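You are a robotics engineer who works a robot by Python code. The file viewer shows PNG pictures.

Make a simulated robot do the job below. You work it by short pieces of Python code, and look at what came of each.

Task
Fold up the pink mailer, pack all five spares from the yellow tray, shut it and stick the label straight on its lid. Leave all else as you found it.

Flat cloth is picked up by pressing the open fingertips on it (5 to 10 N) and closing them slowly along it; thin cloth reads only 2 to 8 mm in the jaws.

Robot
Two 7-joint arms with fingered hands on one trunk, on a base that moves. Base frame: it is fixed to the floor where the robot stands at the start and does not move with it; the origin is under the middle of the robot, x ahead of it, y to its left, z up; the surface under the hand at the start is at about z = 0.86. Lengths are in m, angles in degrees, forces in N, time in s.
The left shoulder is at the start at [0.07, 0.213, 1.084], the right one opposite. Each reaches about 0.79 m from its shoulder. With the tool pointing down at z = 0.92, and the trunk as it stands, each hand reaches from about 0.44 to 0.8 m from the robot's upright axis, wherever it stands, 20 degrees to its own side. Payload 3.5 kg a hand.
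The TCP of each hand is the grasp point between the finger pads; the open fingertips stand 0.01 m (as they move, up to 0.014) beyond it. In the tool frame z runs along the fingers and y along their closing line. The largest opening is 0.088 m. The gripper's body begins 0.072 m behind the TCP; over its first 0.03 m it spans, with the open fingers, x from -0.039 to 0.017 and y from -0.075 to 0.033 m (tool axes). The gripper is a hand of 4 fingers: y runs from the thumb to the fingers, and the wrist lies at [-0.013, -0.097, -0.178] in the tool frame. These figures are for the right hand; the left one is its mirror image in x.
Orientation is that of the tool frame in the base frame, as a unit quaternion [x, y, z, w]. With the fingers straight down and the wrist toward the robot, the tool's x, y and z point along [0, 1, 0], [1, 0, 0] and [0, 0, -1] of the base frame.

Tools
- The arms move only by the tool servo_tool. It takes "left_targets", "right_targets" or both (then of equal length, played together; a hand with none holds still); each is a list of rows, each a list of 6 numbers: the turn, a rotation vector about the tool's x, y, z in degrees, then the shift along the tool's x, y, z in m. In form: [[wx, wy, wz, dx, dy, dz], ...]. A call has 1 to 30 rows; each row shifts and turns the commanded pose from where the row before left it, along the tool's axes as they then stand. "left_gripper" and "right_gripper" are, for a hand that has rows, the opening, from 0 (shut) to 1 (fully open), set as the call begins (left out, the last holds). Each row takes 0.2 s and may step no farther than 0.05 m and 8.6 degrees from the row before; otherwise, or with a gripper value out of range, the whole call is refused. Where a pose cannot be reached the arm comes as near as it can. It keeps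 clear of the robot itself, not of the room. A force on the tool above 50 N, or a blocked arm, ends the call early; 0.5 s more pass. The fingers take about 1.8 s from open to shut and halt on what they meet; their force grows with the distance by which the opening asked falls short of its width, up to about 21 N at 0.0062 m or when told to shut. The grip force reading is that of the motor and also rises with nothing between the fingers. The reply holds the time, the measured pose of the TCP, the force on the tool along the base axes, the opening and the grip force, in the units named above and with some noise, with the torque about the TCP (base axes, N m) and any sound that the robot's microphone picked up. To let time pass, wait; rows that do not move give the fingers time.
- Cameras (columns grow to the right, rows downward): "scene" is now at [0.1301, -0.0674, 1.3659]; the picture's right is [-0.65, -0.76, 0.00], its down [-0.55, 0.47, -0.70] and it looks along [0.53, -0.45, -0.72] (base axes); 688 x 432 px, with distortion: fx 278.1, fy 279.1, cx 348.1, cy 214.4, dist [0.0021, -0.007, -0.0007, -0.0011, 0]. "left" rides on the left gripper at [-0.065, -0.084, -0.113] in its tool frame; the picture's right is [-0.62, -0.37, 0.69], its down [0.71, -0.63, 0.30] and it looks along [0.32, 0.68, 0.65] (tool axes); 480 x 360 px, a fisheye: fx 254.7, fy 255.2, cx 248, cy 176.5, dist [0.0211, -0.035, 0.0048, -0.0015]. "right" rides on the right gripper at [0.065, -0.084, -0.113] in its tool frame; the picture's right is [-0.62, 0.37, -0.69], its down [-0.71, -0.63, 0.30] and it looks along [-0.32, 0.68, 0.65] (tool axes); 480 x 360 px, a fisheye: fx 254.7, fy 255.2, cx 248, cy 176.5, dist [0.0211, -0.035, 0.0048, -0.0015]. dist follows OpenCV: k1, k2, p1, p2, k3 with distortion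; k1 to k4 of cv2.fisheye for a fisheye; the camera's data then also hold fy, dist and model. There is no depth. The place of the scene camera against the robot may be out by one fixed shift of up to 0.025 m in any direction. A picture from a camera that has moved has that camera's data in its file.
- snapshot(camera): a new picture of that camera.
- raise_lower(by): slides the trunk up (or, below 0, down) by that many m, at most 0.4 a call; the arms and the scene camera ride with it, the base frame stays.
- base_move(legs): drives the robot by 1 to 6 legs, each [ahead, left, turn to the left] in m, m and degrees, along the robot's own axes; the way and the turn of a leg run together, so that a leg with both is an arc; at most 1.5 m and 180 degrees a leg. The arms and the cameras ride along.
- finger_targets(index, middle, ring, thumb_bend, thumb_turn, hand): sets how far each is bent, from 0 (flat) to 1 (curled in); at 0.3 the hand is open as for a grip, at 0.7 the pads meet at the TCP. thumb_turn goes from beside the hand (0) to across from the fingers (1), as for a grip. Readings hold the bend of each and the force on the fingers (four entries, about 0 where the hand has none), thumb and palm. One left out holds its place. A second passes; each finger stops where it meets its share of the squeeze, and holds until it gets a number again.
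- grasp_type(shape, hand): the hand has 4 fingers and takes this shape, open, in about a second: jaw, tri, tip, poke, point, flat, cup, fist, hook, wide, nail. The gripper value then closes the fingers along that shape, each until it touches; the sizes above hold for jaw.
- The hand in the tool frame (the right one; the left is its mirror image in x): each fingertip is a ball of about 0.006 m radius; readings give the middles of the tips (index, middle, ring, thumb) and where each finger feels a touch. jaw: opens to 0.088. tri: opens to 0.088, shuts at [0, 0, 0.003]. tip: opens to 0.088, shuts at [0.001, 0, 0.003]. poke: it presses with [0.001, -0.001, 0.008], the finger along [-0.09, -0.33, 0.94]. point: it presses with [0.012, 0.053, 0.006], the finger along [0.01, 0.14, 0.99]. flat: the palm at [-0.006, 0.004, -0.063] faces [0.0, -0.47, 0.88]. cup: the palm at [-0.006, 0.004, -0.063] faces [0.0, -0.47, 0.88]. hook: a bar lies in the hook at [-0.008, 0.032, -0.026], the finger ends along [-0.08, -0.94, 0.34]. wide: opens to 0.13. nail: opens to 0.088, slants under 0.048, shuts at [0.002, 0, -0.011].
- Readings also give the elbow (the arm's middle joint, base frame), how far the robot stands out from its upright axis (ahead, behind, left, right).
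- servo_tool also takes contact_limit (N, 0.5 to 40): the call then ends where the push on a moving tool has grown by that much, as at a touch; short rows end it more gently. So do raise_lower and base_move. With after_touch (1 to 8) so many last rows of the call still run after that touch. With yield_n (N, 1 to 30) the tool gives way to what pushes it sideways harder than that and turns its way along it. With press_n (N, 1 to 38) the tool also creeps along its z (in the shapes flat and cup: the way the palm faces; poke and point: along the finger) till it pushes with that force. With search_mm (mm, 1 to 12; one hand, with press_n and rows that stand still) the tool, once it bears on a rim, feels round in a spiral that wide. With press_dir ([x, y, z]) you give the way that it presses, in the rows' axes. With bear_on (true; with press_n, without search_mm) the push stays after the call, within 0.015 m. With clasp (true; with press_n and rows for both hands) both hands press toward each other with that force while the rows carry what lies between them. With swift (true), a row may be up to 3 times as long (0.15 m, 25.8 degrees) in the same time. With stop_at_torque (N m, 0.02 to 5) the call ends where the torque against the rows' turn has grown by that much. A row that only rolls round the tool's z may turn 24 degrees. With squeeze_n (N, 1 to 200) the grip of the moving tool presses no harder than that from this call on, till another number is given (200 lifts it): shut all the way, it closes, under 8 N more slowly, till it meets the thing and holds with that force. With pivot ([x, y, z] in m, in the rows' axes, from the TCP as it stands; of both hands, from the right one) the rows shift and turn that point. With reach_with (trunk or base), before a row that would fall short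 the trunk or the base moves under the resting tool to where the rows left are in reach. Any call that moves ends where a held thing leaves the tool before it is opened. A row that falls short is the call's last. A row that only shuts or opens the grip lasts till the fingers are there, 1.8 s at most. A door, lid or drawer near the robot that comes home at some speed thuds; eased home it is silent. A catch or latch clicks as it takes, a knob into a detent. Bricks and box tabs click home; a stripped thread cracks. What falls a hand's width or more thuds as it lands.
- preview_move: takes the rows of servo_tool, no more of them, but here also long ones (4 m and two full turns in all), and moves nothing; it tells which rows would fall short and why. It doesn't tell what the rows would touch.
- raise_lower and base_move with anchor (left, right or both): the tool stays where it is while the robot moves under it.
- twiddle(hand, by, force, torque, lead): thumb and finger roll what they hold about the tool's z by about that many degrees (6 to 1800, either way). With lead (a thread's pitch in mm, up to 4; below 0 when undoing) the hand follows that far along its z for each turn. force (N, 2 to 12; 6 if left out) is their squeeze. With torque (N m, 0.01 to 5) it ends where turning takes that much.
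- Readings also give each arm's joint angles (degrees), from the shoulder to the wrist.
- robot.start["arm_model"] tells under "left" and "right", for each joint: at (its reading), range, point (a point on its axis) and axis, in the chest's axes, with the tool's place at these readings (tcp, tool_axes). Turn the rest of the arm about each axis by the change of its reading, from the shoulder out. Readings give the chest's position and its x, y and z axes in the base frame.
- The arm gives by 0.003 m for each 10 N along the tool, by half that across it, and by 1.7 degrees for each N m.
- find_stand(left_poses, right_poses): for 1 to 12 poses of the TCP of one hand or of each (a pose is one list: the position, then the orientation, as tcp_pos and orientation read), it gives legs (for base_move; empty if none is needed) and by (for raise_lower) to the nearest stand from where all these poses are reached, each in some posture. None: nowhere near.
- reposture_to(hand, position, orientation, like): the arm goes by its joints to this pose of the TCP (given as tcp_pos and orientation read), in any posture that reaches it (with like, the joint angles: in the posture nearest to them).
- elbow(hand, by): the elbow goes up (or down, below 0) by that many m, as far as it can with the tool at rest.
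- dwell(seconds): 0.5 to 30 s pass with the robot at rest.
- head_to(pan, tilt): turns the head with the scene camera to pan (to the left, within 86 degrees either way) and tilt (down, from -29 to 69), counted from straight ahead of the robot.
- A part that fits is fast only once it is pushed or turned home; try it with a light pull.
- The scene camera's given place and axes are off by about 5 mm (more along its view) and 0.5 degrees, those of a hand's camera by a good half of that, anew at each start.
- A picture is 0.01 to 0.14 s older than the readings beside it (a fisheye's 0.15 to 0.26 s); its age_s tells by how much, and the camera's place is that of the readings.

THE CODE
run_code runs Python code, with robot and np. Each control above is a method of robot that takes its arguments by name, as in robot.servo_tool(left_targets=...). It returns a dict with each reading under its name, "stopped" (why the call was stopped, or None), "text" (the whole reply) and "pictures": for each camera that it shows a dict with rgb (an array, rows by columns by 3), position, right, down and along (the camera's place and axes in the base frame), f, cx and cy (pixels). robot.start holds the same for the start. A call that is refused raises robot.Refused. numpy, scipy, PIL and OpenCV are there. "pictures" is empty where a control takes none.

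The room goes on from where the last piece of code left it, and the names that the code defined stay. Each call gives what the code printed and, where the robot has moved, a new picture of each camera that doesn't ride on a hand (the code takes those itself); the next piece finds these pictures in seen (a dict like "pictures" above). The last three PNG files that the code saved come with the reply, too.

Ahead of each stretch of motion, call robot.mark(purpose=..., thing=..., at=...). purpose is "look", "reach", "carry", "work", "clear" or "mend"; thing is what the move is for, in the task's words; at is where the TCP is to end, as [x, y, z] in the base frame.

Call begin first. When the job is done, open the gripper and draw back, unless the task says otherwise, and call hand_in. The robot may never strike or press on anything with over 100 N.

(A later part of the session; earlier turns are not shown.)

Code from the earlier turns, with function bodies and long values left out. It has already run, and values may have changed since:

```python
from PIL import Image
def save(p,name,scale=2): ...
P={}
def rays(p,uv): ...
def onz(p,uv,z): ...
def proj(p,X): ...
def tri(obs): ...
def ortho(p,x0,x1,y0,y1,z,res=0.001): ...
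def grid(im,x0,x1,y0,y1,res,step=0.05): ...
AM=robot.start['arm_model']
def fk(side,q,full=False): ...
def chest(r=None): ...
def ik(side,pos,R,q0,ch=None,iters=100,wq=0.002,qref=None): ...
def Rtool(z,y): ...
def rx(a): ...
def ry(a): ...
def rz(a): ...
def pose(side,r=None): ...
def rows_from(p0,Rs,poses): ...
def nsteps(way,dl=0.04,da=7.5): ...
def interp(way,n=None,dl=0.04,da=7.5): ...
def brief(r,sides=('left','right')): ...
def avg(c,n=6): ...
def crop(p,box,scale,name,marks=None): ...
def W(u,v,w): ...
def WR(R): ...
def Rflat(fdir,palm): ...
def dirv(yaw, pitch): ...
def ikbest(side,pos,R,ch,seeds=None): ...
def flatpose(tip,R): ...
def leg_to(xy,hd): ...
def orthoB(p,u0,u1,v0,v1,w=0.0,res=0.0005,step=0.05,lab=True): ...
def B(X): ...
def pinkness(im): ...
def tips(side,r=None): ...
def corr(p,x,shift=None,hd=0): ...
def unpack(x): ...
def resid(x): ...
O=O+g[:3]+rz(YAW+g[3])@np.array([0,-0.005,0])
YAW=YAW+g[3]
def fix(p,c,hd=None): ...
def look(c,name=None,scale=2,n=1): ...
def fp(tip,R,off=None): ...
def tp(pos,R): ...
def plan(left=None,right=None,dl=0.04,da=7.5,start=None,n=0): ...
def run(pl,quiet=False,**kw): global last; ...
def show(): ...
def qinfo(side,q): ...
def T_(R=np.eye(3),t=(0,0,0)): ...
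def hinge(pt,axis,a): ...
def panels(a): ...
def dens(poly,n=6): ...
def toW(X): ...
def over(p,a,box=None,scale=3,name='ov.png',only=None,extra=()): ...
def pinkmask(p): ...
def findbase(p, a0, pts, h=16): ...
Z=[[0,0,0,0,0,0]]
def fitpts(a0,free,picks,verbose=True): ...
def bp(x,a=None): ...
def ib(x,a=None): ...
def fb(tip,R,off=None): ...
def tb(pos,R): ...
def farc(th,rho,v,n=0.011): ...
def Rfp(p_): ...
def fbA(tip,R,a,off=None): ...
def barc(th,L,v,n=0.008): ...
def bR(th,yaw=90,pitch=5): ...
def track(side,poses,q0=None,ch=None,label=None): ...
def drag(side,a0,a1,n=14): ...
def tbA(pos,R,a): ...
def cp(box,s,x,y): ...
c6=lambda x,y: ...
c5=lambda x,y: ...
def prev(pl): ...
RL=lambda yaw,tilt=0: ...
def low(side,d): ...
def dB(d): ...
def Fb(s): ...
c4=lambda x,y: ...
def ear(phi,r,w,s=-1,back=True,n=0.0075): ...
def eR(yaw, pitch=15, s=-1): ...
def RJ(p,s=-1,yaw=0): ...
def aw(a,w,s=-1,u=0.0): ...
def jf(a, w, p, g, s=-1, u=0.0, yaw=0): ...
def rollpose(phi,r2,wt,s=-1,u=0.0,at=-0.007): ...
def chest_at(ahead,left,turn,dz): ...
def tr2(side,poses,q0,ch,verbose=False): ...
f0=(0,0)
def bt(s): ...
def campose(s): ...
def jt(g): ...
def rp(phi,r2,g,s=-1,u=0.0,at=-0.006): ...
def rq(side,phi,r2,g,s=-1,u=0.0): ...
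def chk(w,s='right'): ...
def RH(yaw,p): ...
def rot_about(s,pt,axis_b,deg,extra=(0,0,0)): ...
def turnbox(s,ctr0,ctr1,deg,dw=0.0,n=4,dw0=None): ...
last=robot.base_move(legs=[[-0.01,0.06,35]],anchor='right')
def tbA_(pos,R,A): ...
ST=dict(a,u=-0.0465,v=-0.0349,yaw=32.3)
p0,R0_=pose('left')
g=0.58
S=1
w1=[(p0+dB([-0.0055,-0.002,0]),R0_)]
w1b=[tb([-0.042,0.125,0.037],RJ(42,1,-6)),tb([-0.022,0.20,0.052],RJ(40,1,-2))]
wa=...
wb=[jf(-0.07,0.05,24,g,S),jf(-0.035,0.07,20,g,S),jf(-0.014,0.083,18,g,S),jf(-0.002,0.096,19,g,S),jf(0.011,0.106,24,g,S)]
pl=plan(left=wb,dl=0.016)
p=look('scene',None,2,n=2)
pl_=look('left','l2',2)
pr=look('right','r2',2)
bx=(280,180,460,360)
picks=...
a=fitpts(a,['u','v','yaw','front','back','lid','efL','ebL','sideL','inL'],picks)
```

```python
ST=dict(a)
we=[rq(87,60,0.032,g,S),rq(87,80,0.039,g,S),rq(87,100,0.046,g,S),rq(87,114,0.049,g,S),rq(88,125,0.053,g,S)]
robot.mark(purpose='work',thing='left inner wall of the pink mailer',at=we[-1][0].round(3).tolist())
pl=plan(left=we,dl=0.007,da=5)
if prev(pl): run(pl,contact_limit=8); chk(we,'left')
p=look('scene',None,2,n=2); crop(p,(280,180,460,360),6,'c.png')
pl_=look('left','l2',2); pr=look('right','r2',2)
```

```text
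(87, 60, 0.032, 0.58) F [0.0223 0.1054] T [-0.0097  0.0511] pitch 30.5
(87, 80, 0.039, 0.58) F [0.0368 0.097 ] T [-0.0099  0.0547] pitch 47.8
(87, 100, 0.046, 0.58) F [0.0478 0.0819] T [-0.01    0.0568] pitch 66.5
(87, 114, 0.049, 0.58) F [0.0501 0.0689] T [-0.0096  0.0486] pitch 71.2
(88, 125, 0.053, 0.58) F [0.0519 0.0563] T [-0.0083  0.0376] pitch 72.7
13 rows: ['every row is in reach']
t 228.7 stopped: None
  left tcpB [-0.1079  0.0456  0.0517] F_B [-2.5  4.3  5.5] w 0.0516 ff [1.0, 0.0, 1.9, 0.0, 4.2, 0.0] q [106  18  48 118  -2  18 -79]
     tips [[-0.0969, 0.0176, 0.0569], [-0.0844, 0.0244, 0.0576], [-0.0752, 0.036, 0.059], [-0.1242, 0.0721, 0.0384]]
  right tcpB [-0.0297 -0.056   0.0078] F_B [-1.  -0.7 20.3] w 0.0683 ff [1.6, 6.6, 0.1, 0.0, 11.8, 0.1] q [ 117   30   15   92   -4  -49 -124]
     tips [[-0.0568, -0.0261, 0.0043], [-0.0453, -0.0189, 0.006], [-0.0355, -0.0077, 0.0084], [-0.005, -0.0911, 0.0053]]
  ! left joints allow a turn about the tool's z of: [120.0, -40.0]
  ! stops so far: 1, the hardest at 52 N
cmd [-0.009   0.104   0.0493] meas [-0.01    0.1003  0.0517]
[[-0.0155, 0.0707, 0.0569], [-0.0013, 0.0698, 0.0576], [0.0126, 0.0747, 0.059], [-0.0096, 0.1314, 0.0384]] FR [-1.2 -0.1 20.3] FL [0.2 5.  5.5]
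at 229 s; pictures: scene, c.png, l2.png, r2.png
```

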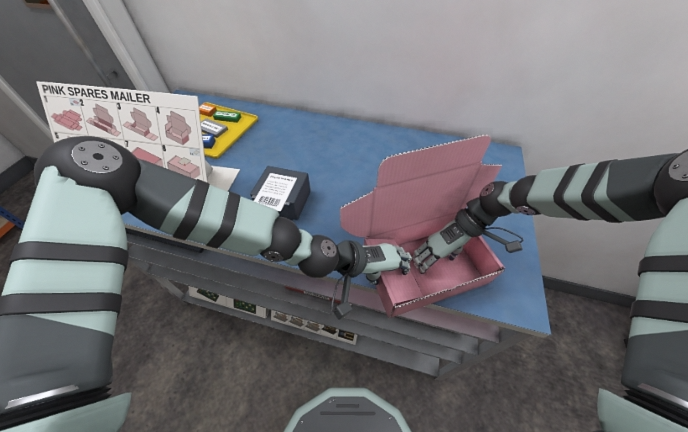

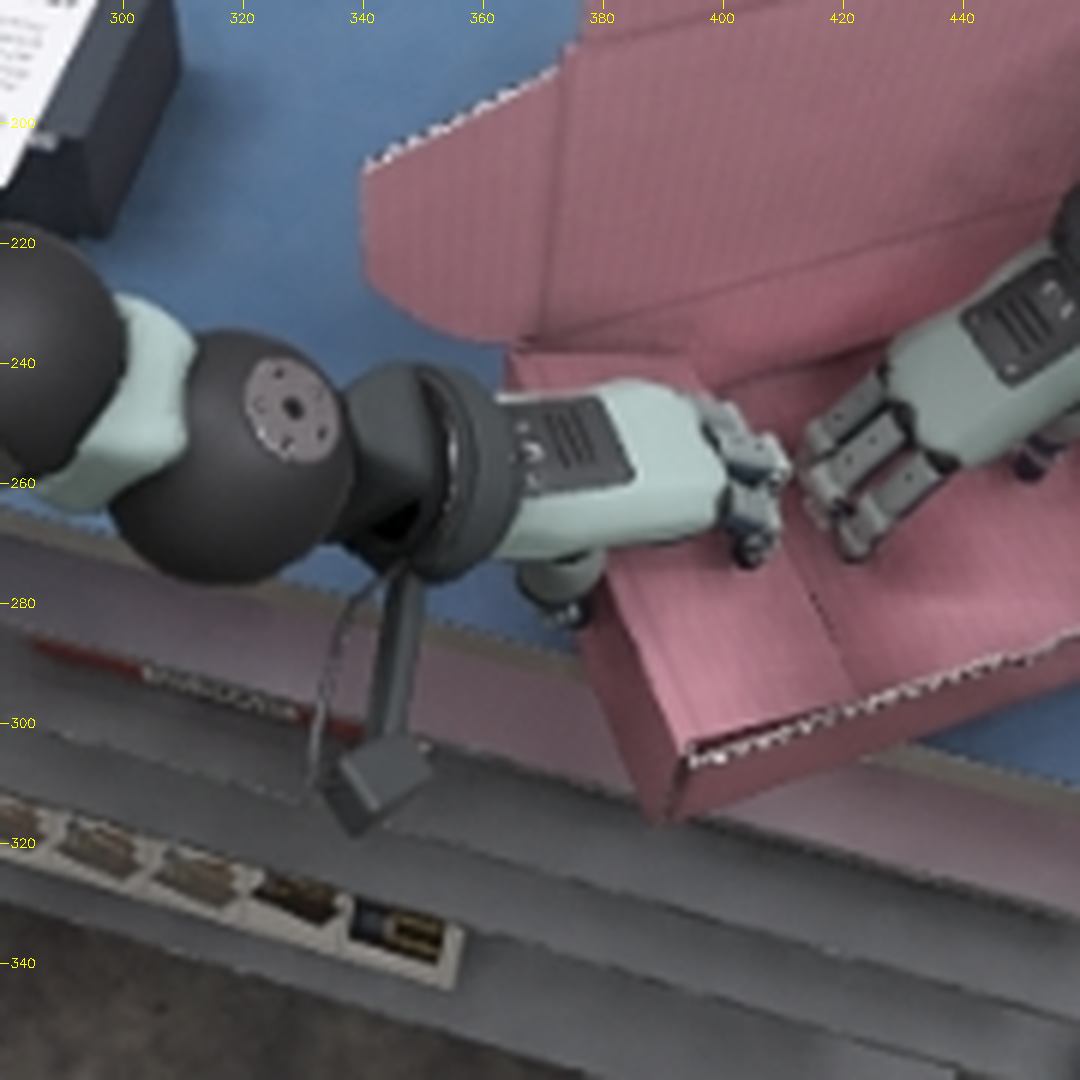

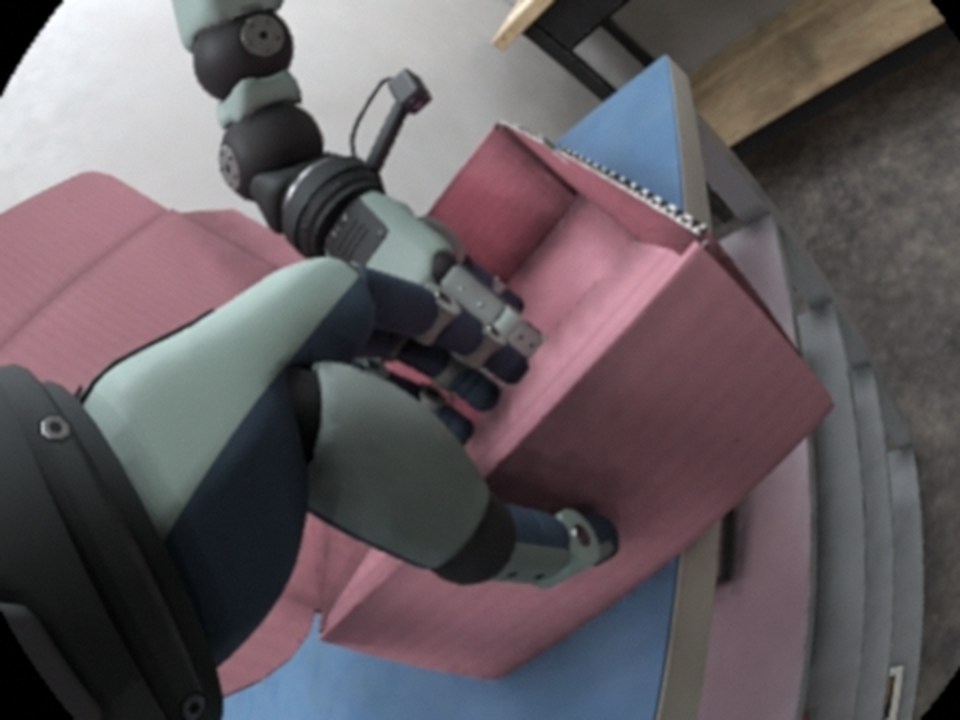

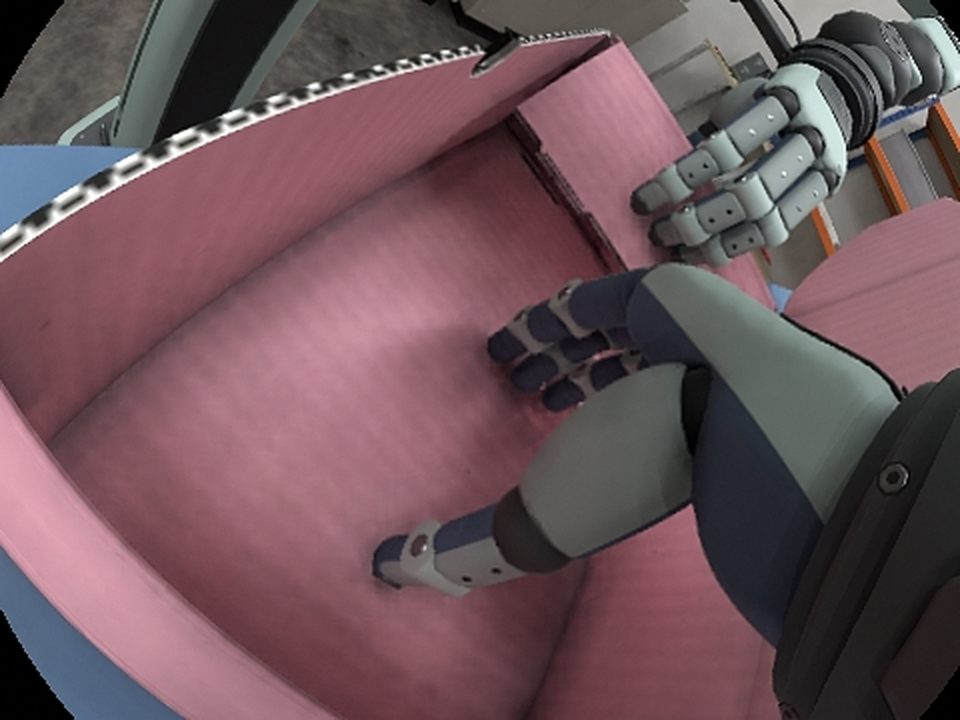

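```python
def snd(): print('   ',[l for l in last['text'].split('\n') if 'heard' in l],last['stopped'],'w',last['left_width'],last['left_finger forces'])
wA=[jf(0.036,0.038,85,0.38,S)]; wB=[jf(0.027,0.030,94,0.27,S)]; wC=[jf(0.0125,0.035,79,0.08,S)]
robot.mark(purpose='work',thing='left inner wall of the pink mailer',at=wC[-1][0].round(3).tolist())
okk=lambda: last['stopped'] is None and np.linalg.norm(last['left_ft_force'])<14
pl=plan(left=wA,n=2,da=8)
if prev(pl):
    run(pl,left_gripper=0.27,quiet=True); chk(wA,'left'); snd()
    if okk():
        run(plan(left=wB,n=2,da=8,start={'left':wA[0]}),left_gripper=0.185,quiet=True); chk(wB,'left'); snd()
    if okk():
        pl=plan(left=wC,n=4,da=8,start={'left':wB[0]}); pl['left_targets']+=Z
        run(pl,left_gripper=0.0,squeeze_n=200,quiet=True); chk(wC,'left'); snd()
p=look('scene',None,2,n=2); crop(p,(320,210,440,330),8,'c.png')
pl_=look('left','l2',2); pr=look('right','r2',2)
```

```text
2 rows: ['every row is in reach']
cmd [-0.009   0.1119  0.0385] meas [-0.0099  0.1101  0.0379]
[[-0.0152, 0.0846, 0.0372], [-0.0012, 0.0845, 0.0379], [0.0132, 0.0864, 0.0404], [-0.0097, 0.1333, 0.034]] FR [-1.2  1.4 19. ] FL [-1.9 -0.5  2.2]
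    [] None w 0.0375 [2.4, 0.3, 0.3, 0.0, 2.2, 0.1]
cmd [-0.009   0.1157  0.0337] meas [-0.0071  0.1167  0.0334]
[[-0.0112, 0.0987, 0.0286], [0.0026, 0.0995, 0.0296], [0.0166, 0.0987, 0.033], [-0.0083, 0.1321, 0.0332]] FR [-0.4 -0.2 21. ] FL [-3.   2.2  4.6]
    [] None w 0.0261 [5.7, 1.3, 0.2, 0.0, 9.1, 0.0]
cmd [-0.009   0.1223  0.0356] meas [-0.008   0.1243  0.0313]
[[-0.0128, 0.1145, 0.0316], [0.0006, 0.1134, 0.0326], [0.0151, 0.1127, 0.0343], [-0.0093, 0.1308, 0.0303]] FR [-1.2 -0.2 20.2] FL [-2.6  3.6  0.3]
    [] None w 0.0153 [7.6, 2.6, 0.2, 0.1, 14.1, 0.1]
at 232 s; pictures: scene, c.png, l2.png, r2.png
```

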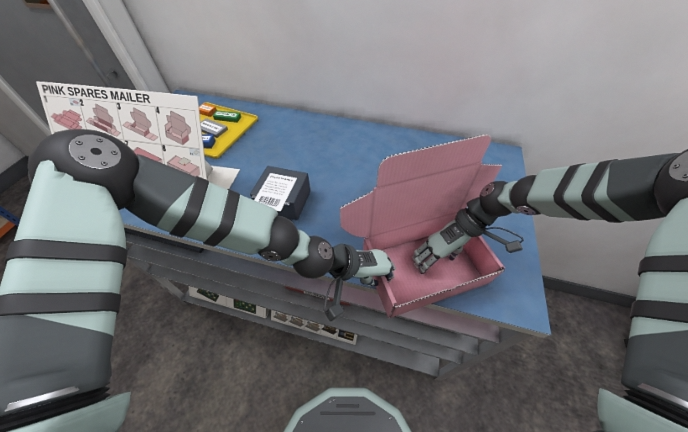

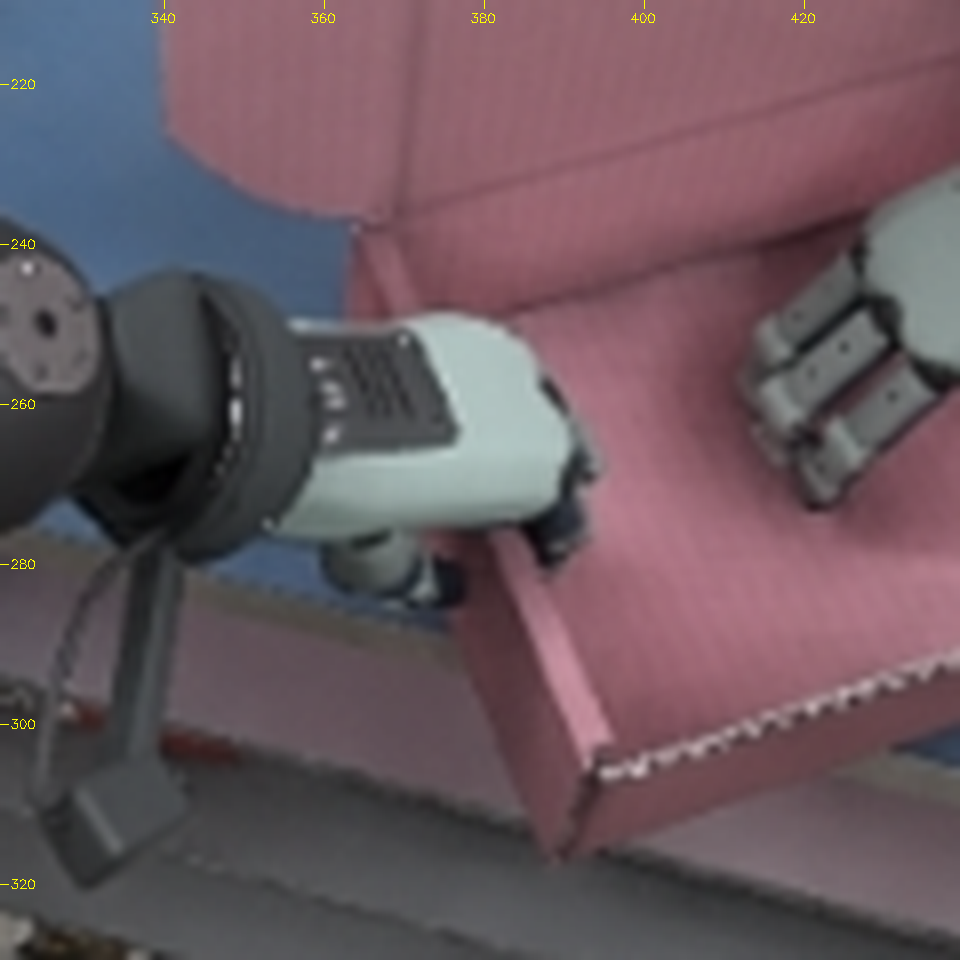

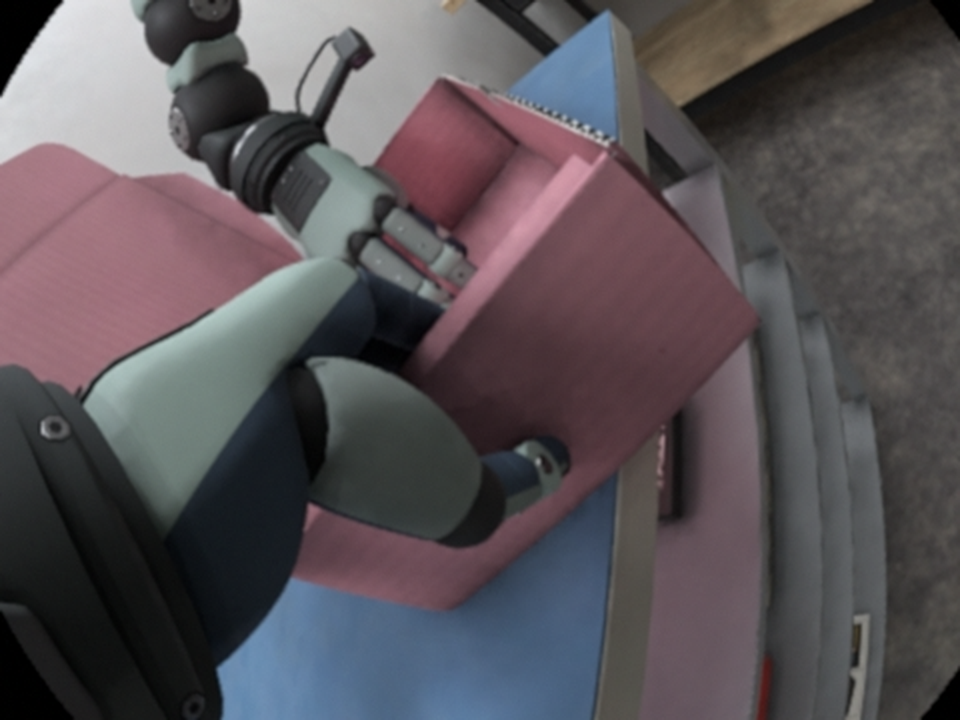

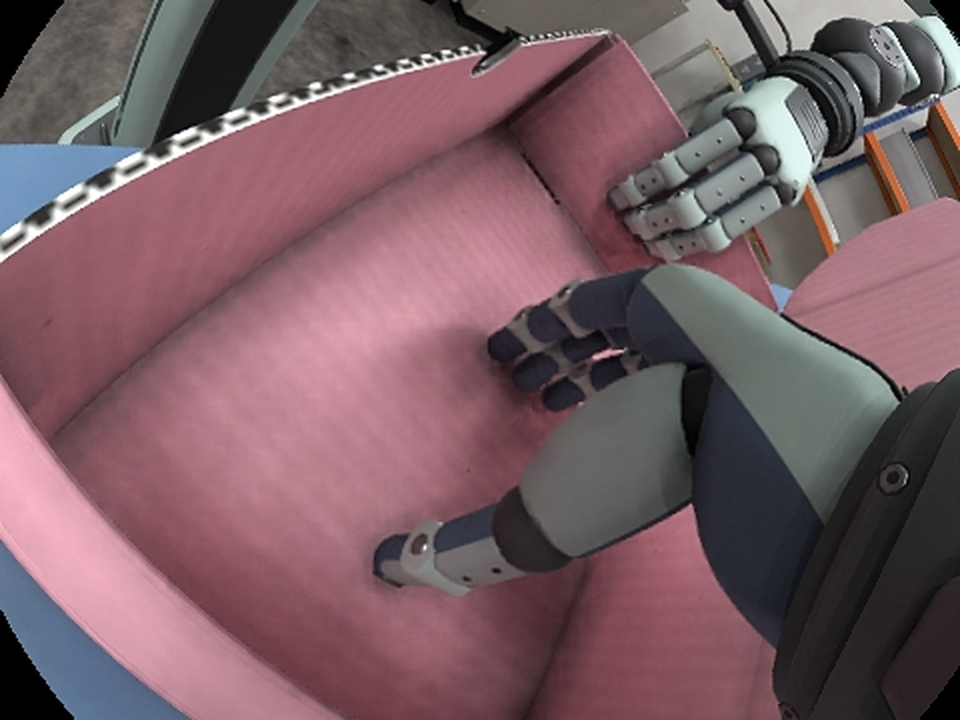

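```python
p0,R0_=pose('left')
w_=(p0+dB([0.004,0.0,-0.0125]),WR(rz(ST['yaw'])@RJ(88,1)))
pl=plan(left=[w_],n=4)
robot.mark(purpose='work',thing='top of the left inner wall of the pink mailer',at=w_[0].round(3).tolist())
if prev(pl): run(pl,left_gripper=0.0,squeeze_n=5,contact_limit=12)
print(bt('left'),Fb('left'),last['left_grip_force'],last['left_touch'])
p=look('scene',None,2,n=2); crop(p,(320,210,440,330),8,'c.png')
pl_=look('left','l2',2); pr=look('right','r2',2)
```

```text
4 rows: ['every row is in reach']
t 233.8 stopped: None
  left tcpB [-0.1143  0.0698  0.0214] F_B [-1.7  1.2  1.9] w 0.0133 ff [0.8, 0.0, 0.0, 0.0, 3.4, 0.0] q [110  11  47 114  11  13 -68]
     tips [[-0.1134, 0.0582, 0.0185], [-0.1012, 0.0652, 0.0199], [-0.0886, 0.073, 0.0225], [-0.1193, 0.0774, 0.0198]]
  right tcpB [-0.0293 -0.0572  0.0083] F_B [-0.6  1.  20.7] w 0.0683 ff [1.1, 7.4, 0.0, 0.1, 12.2, 0.0] q [ 117   30   15   92   -4  -49 -124]
     tips [[-0.0578, -0.0264, 0.0063], [-0.0449, -0.02, 0.0064], [-0.0351, -0.0088, 0.0088], [-0.0046, -0.0923, 0.0059]]
  ! left joints allow a turn about the tool's z of: [110.0, -90.0]
  ! heard: click, click
  ! stops so far: 1, the hardest at 52 N
[[-0.0078, 0.1139, 0.0185], [0.0062, 0.1133, 0.0199], [0.021, 0.1132, 0.0225], [-0.0026, 0.1333, 0.0198]] [-0.8  2.   1.9] 5.5 [[-0.0047, 0.0052, 0.0019], None, None, [-0.0003, -0.0048, 0.0021]]
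at 234 s; pictures: scene, c.png, l2.png, r2.png
```

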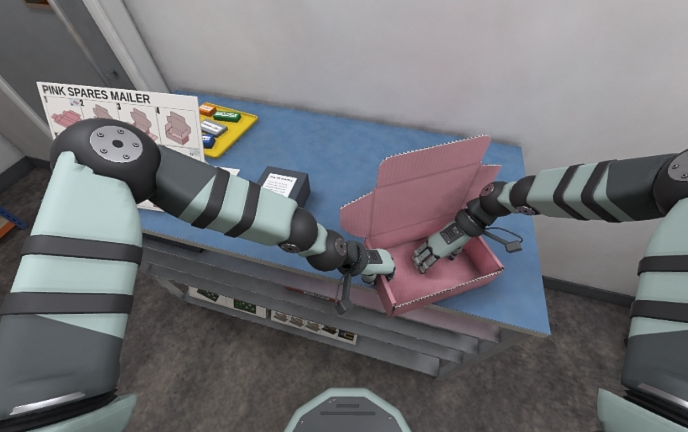

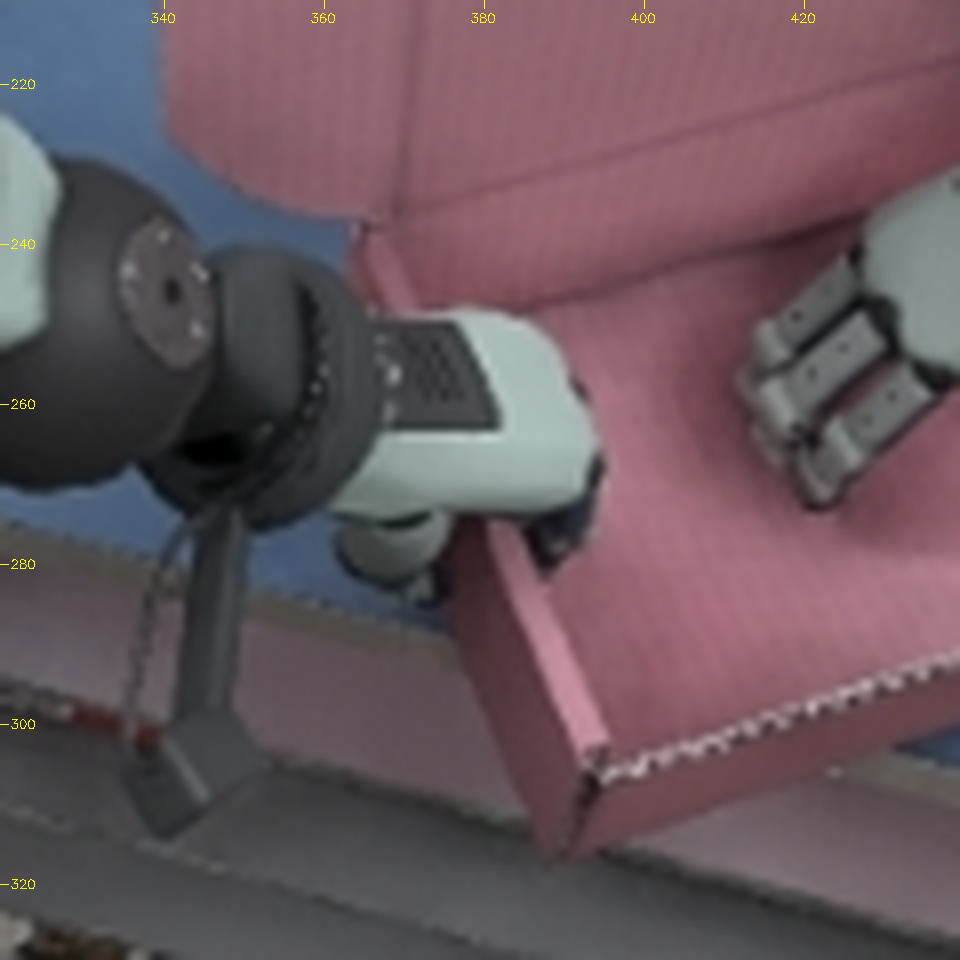

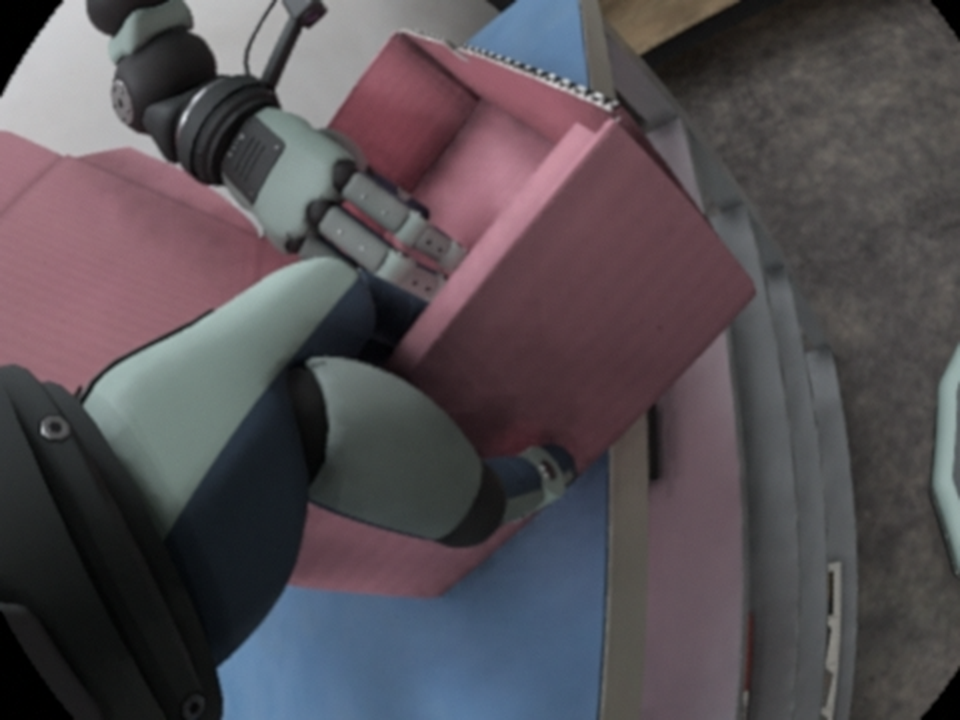

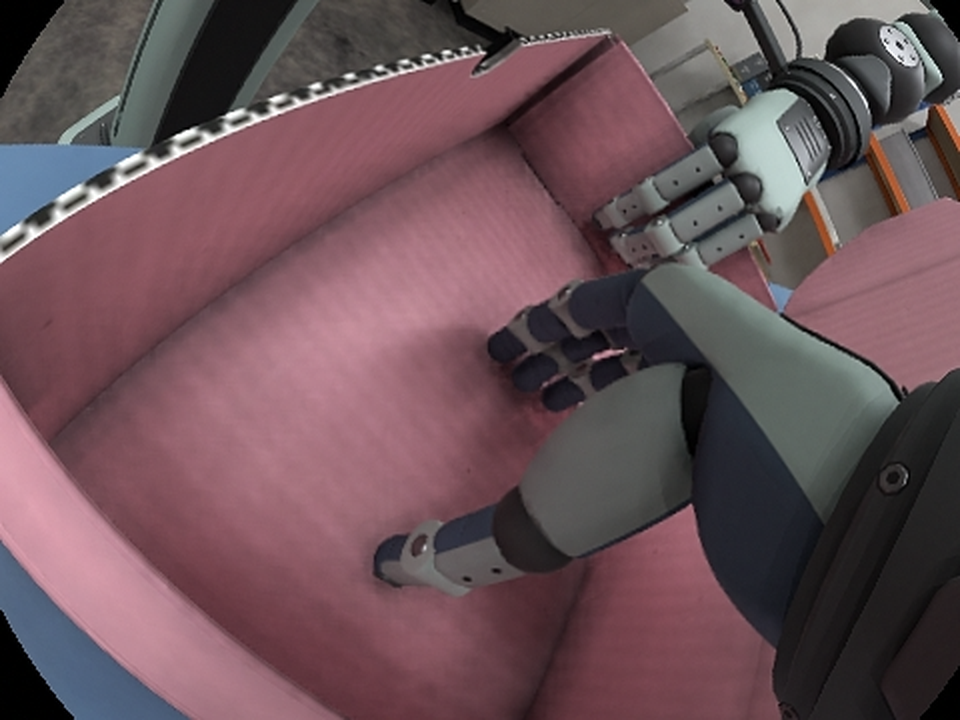

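```python
for k,q in P.items(): print(k,q['rgb'].shape,B(q['position']).round(2),(np.array(q['along'])@rz(YAW)).round(2))
crop(P['s2'],(150,80,290,190),8,'c.png')
```

```text
scene (432, 688, 3) [-0.47  0.35  0.5 ] [ 0.62 -0.32 -0.72]
left (360, 480, 3) [-0.11  0.35  0.31] [ 0.59  0.47 -0.65]
right (360, 480, 3) [-0.22  0.12  0.34] [ 0.74 -0.16 -0.66]
s1 (432, 688, 3) [-0.38 -0.07  0.6 ] [ 0.57 -0.21 -0.79]
s2 (432, 688, 3) [-0.38  0.07  0.6 ] [ 0.59  0.15 -0.79]
s3 (432, 688, 3) [-0.46  0.44  0.51] [ 0.67  0.32 -0.67]
l3 (360, 480, 3) [-0.38  0.8   0.31] [ 0.88  0.15 -0.45]
r3 (360, 480, 3) [-0.22  0.12  0.34] [ 0.74 -0.16 -0.66]
s4 (432, 688, 3) [-0.36 -0.02  0.59] [ 0.61 -0.01 -0.79]
l4 (360, 480, 3) [-0.18  0.33  0.41] [ 0.89 -0.07 -0.45]
r4 (360, 480, 3) [-0.19 -0.37  0.44] [ 0.68 -0.33 -0.65]
r5 (360, 480, 3) [-0.33 -0.15  0.03] [ 0.77  0.45 -0.45]
l5 (360, 480, 3) [-0.09  0.12  0.13] [ 0.59 -0.48 -0.65]
s5 (432, 688, 3) [-0.37 -0.03  0.6 ] [ 0.61 -0.01 -0.79]
s6 (432, 688, 3) [-0.37 -0.03  0.6 ] [ 0.61 -0.01 -0.79]
s7 (432, 688, 3) [-0.37 -0.03  0.6 ] [ 0.61 -0.01 -0.79]
l7 (360, 480, 3) [-0.08  0.12  0.12] [ 0.59 -0.5  -0.63]
s8 (432, 688, 3) [-0.37 -0.03  0.6 ] [ 0.61 -0.01 -0.79]
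s9 (432, 688, 3) [-0.37 -0.03  0.6 ] [ 0.61 -0.01 -0.79]
s10 (432, 688, 3) [-0.37 -0.03  0.6 ] [ 0.61 -0.01 -0.79]
l10 (360, 480, 3) [-0.08  0.12  0.12] [ 0.6  -0.5  -0.63]
l11 (360, 480, 3) [-0.02  0.13  0.12] [ 0.5  -0.6  -0.62]
s12 (432, 688, 3) [-0.37 -0.03  0.6 ] [ 0.61 -0.01 -0.79]
l12 (360, 480, 3) [-0.02  0.13  0.12] [ 0.5  -0.6  -0.62]
s13 (432, 688, 3) [-0.37 -0.03  0.6 ] [ 0.61 -0.   -0.79]
l14 (360, 480, 3) [-0.12 -0.07  0.14] [ 0.64  0.5  -0.58]
s15 (432, 688, 3) [-0.37 -0.03  0.6 ] [ 0.61 -0.   -0.79]
s16 (432, 688, 3) [-0.37 -0.03  0.6 ] [ 0.61 -0.   -0.79]
s17 (432, 688, 3) [-0.37 -0.03  0.6 ] [ 0.61 -0.   -0.79]
s18 (432, 688, 3) [-0.37 -0.03  0.6 ] [ 0.61 -0.   -0.79]
s19 (432, 688, 3) [-0.37 -0.03  0.6 ] [ 0.61 -0.   -0.79]
l19 (360, 480, 3) [0.01 0.19 0.1 ] [-0.11 -0.77 -0.63]
s20 (432, 688, 3) [-0.37 -0.03  0.6 ] [ 0.61 -0.   -0.79]
s21 (432, 688, 3) [-0.37 -0.03  0.6 ] [ 0.61 -0.   -0.79]
s22 (432, 688, 3) [-0.37 -0.03  0.6 ] [ 0.61 -0.   -0.79]
s23 (432, 688, 3) [-0.37 -0.03  0.6 ] [ 0.61 -0.   -0.79]
r24 (360, 480, 3) [-0.13 -0.41  0.17] [ 0.23  0.78 -0.57]
s25 (432, 688, 3) [-0.37 -0.03  0.6 ] [ 0.61 -0.   -0.79]
l25 (360, 480, 3) [0.   0.16 0.13] [ 0.54 -0.52 -0.66]
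s26 (432, 688, 3) [-0.37 -0.03  0.6 ] [ 0.61 -0.   -0.79]
s27 (432, 688, 3) [-0.37 -0.03  0.6 ] [ 0.61 -0.   -0.79]
s28 (432, 688, 3) [-0.37 -0.03  0.6 ] [ 0.61 -0.   -0.79]
l28 (360, 480, 3) [-0.01  0.13  0.12] [ 0.62 -0.46 -0.64]
s29 (432, 688, 3) [-0.37 -0.03  0.6 ] [ 0.61 -0.   -0.79]
l29 (360, 480, 3) [-0.01  0.13  0.12] [ 0.62 -0.46 -0.64]
s30 (432, 688, 3) [-0.37 -0.03  0.6 ] [ 0.61 -0.   -0.79]
s31 (432, 688, 3) [-0.37 -0.03  0.6 ] [ 0.61 -0.   -0.79]
s32 (432, 688, 3) [-0.37 -0.03  0.6 ] [ 0.61 -0.   -0.79]
r32 (360, 480, 3) [-0.16 -0.32  0.15] [ 0.36  0.77 -0.52]
s33 (432, 688, 3) [-0.37 -0.03  0.6 ] [ 0.61 -0.   -0.79]
r33 (360, 480, 3) [-0.17 -0.36  0.16] [ 0.34  0.76 -0.55]
s34 (432, 688, 3) [-0.37 -0.03  0.6 ] [ 0.61 -0.   -0.79]
s35 (432, 688, 3) [-0.37 -0.03  0.6 ] [ 0.61 -0.   -0.79]
s0.png (432, 688, 3) [-0.37 -0.03  0.6 ] [ 0.61 -0.   -0.79]
r0.png (360, 480, 3) [-0.23 -0.2   0.16] [ 0.23  0.8  -0.55]
l0.png (360, 480, 3) [-0.02  0.13  0.12] [ 0.03 -0.78 -0.62]
r1 (360, 480, 3) [-0.11 -0.24  0.13] [ 0.35  0.7  -0.63]
l1 (360, 480, 3) [-0.02  0.09  0.36] [ 0.36 -0.82 -0.45]
l2 (360, 480, 3) [-0.21  0.11  0.13] [ 0.67 -0.42 -0.61]
r2 (360, 480, 3) [-0.03 -0.17  0.12] [-0.14  0.75 -0.64]
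at 234 s; pictures: c.png
```

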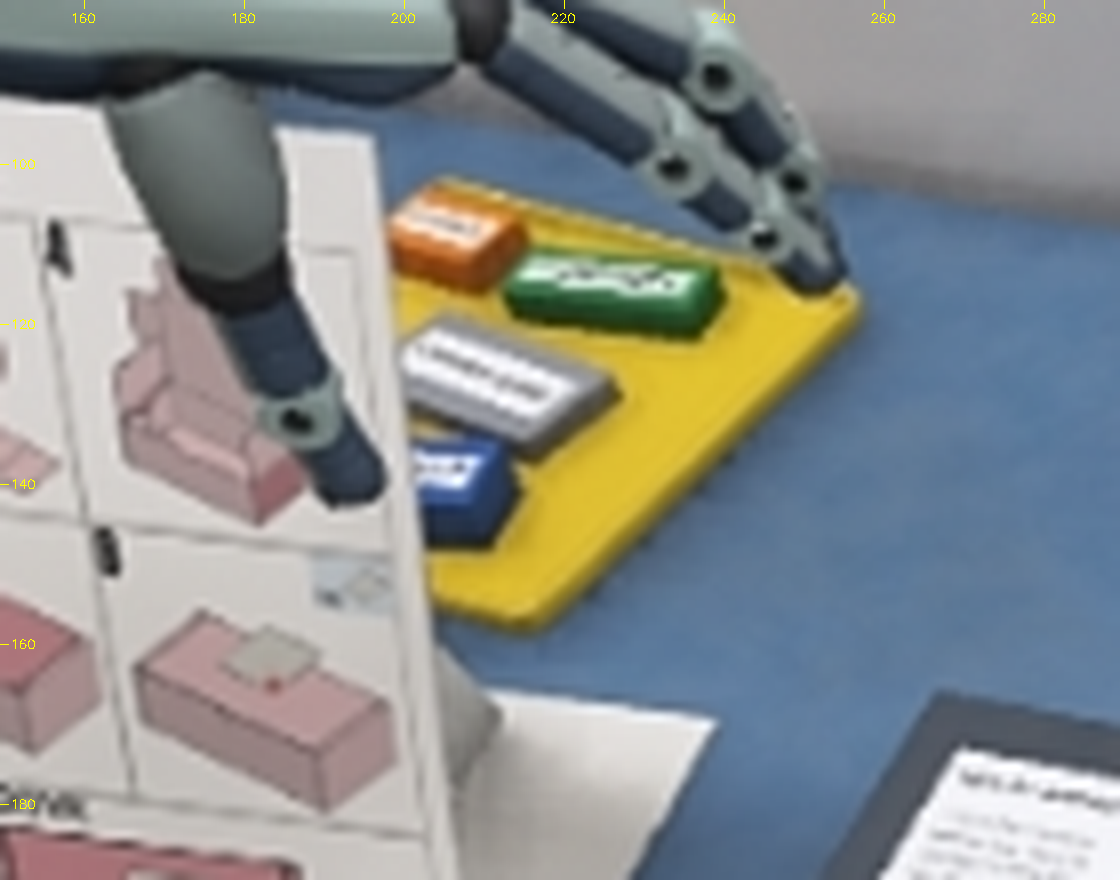

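```python
im=orthoB(P['s2'],-0.15,0.5,0.2,1.05,w=0.02,res=0.0007); Image.fromarray(im).save('o.png')
save(P['left'],'a.png',2); save(P['l4'],'b.png',2)
q=P['s2']
for nm,uv,z in [('card br',(211.5,219),0),('card bl',(70.5,199.5),0),('foot r',(239.5,169.5),0),('tray nr',(216,158),0.0),('tray fr',(257.5,118),0.008),('tray fl',(204,102),0.012)]:
    print(nm,B(onz(q,[uv],O[2]+z)[0]).round(3))
```

```text
card br [-0.038  0.533  0.   ]
card bl [-0.076  0.959  0.   ]
foot r [0.155 0.551 0.   ]
tray nr [0.184 0.65  0.   ]
tray fr [0.41  0.61  0.008]
tray fl [0.45  0.852 0.012]
at 234 s; pictures: o.png, a.png, b.png
```

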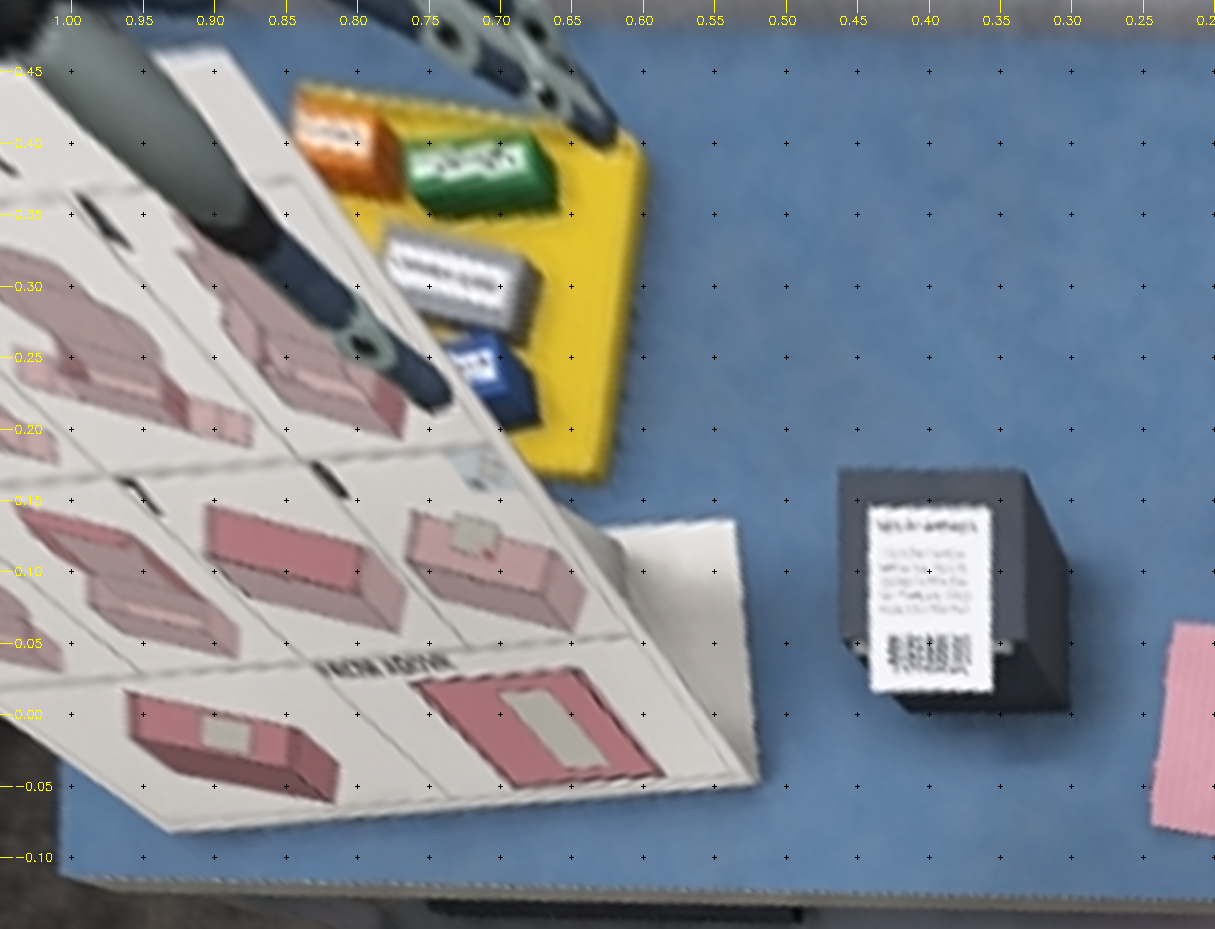

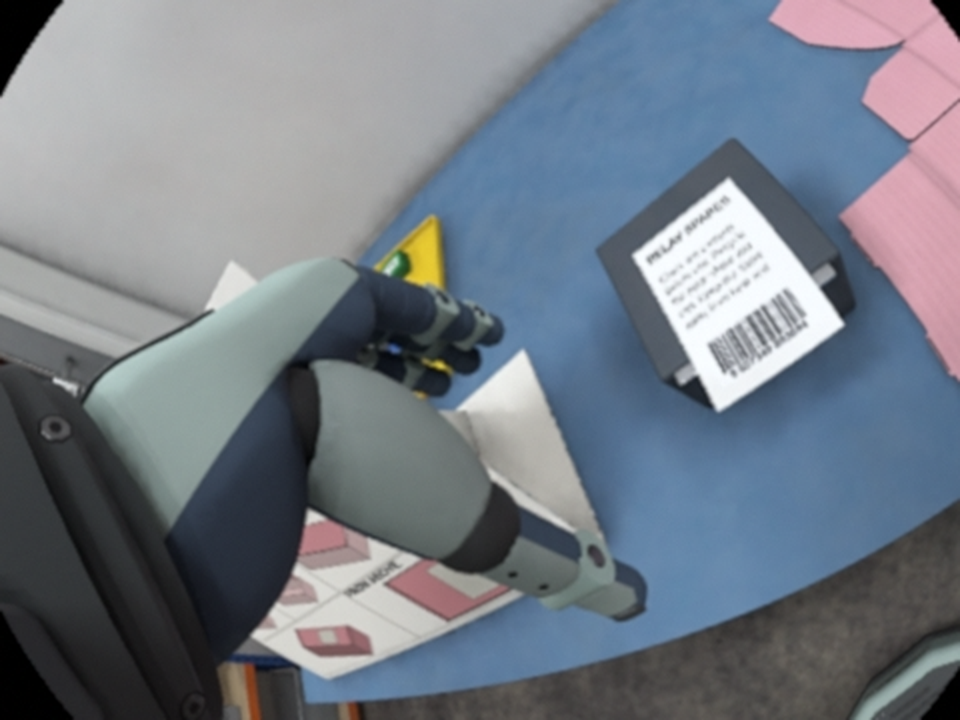

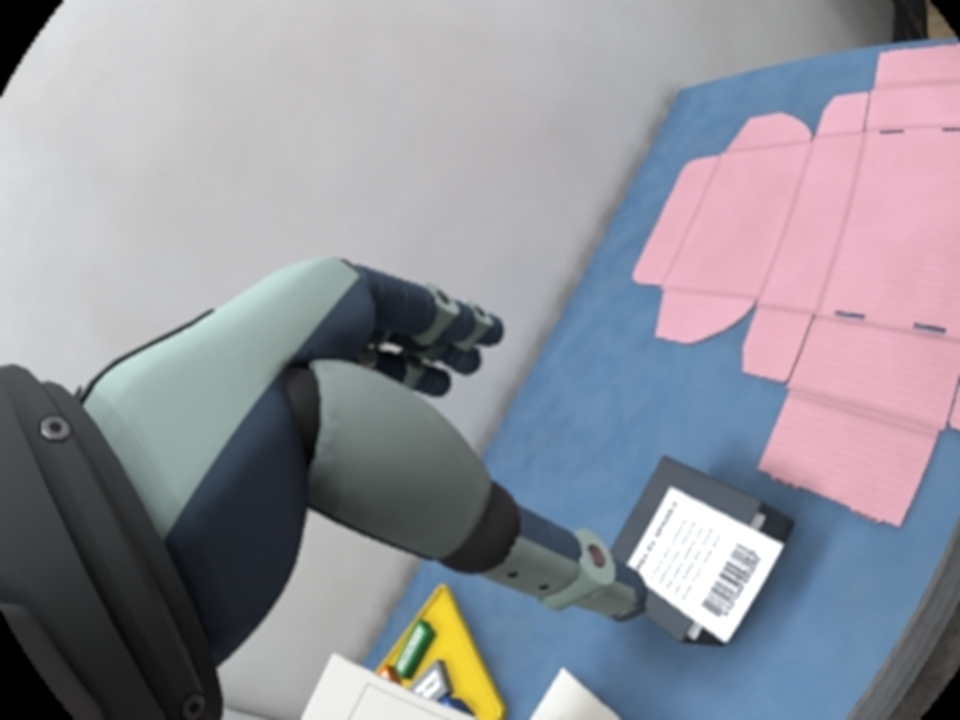

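```python
crop(P['s2'],(20,60,230,230),5,'c.png')
X,r_=tri([(P['s2'],(196.4,96.3)),(P['l4'],(166.5,327))]); print('top right',B(X).round(3),r_)
X,r_=tri([(P['s2'],(196.4,96.3)),(P['left'],(116,130))]); print('top right',B(X).round(3),r_)
save(P['s3'],'a.png',2)
T,A,pts,axs=fk('left',last['left_joint angles'],True); print(np.round(pts,3), np.linalg.norm(pts[3]-pts[1]),np.linalg.norm(pts[5]-pts[3]),np.linalg.norm(pts[4]-pts[3]))
print(AM['left']['range'])
```

```text
top right [0.144 0.576 0.241] [array([0.7, 0.5]), array([-0.9,  0.3])]
top right [0.118 0.551 0.26 ] [array([ 0.5, -0. ]), array([-0.4,  0.7])]
[[ 0.067  0.147  0.   ]
 [ 0.067  0.215 -0.   ]
 [ 0.149  0.231  0.03 ]
 [ 0.35   0.249  0.084]
 [ 0.37   0.083 -0.064]
 [ 0.369  0.04  -0.123]
 [ 0.381  0.007 -0.165]] 0.2964688115065995 0.2942794258205551 0.22349751676472832
[[-66.0, 170.0], [-23.0, 147.0], [-147.0, 147.0], [2.0, 144.0], [-84.0, 84.0], [-115.0, 115.0], [-172.0, 172.0]]
at 234 s; pictures: c.png, a.png
```

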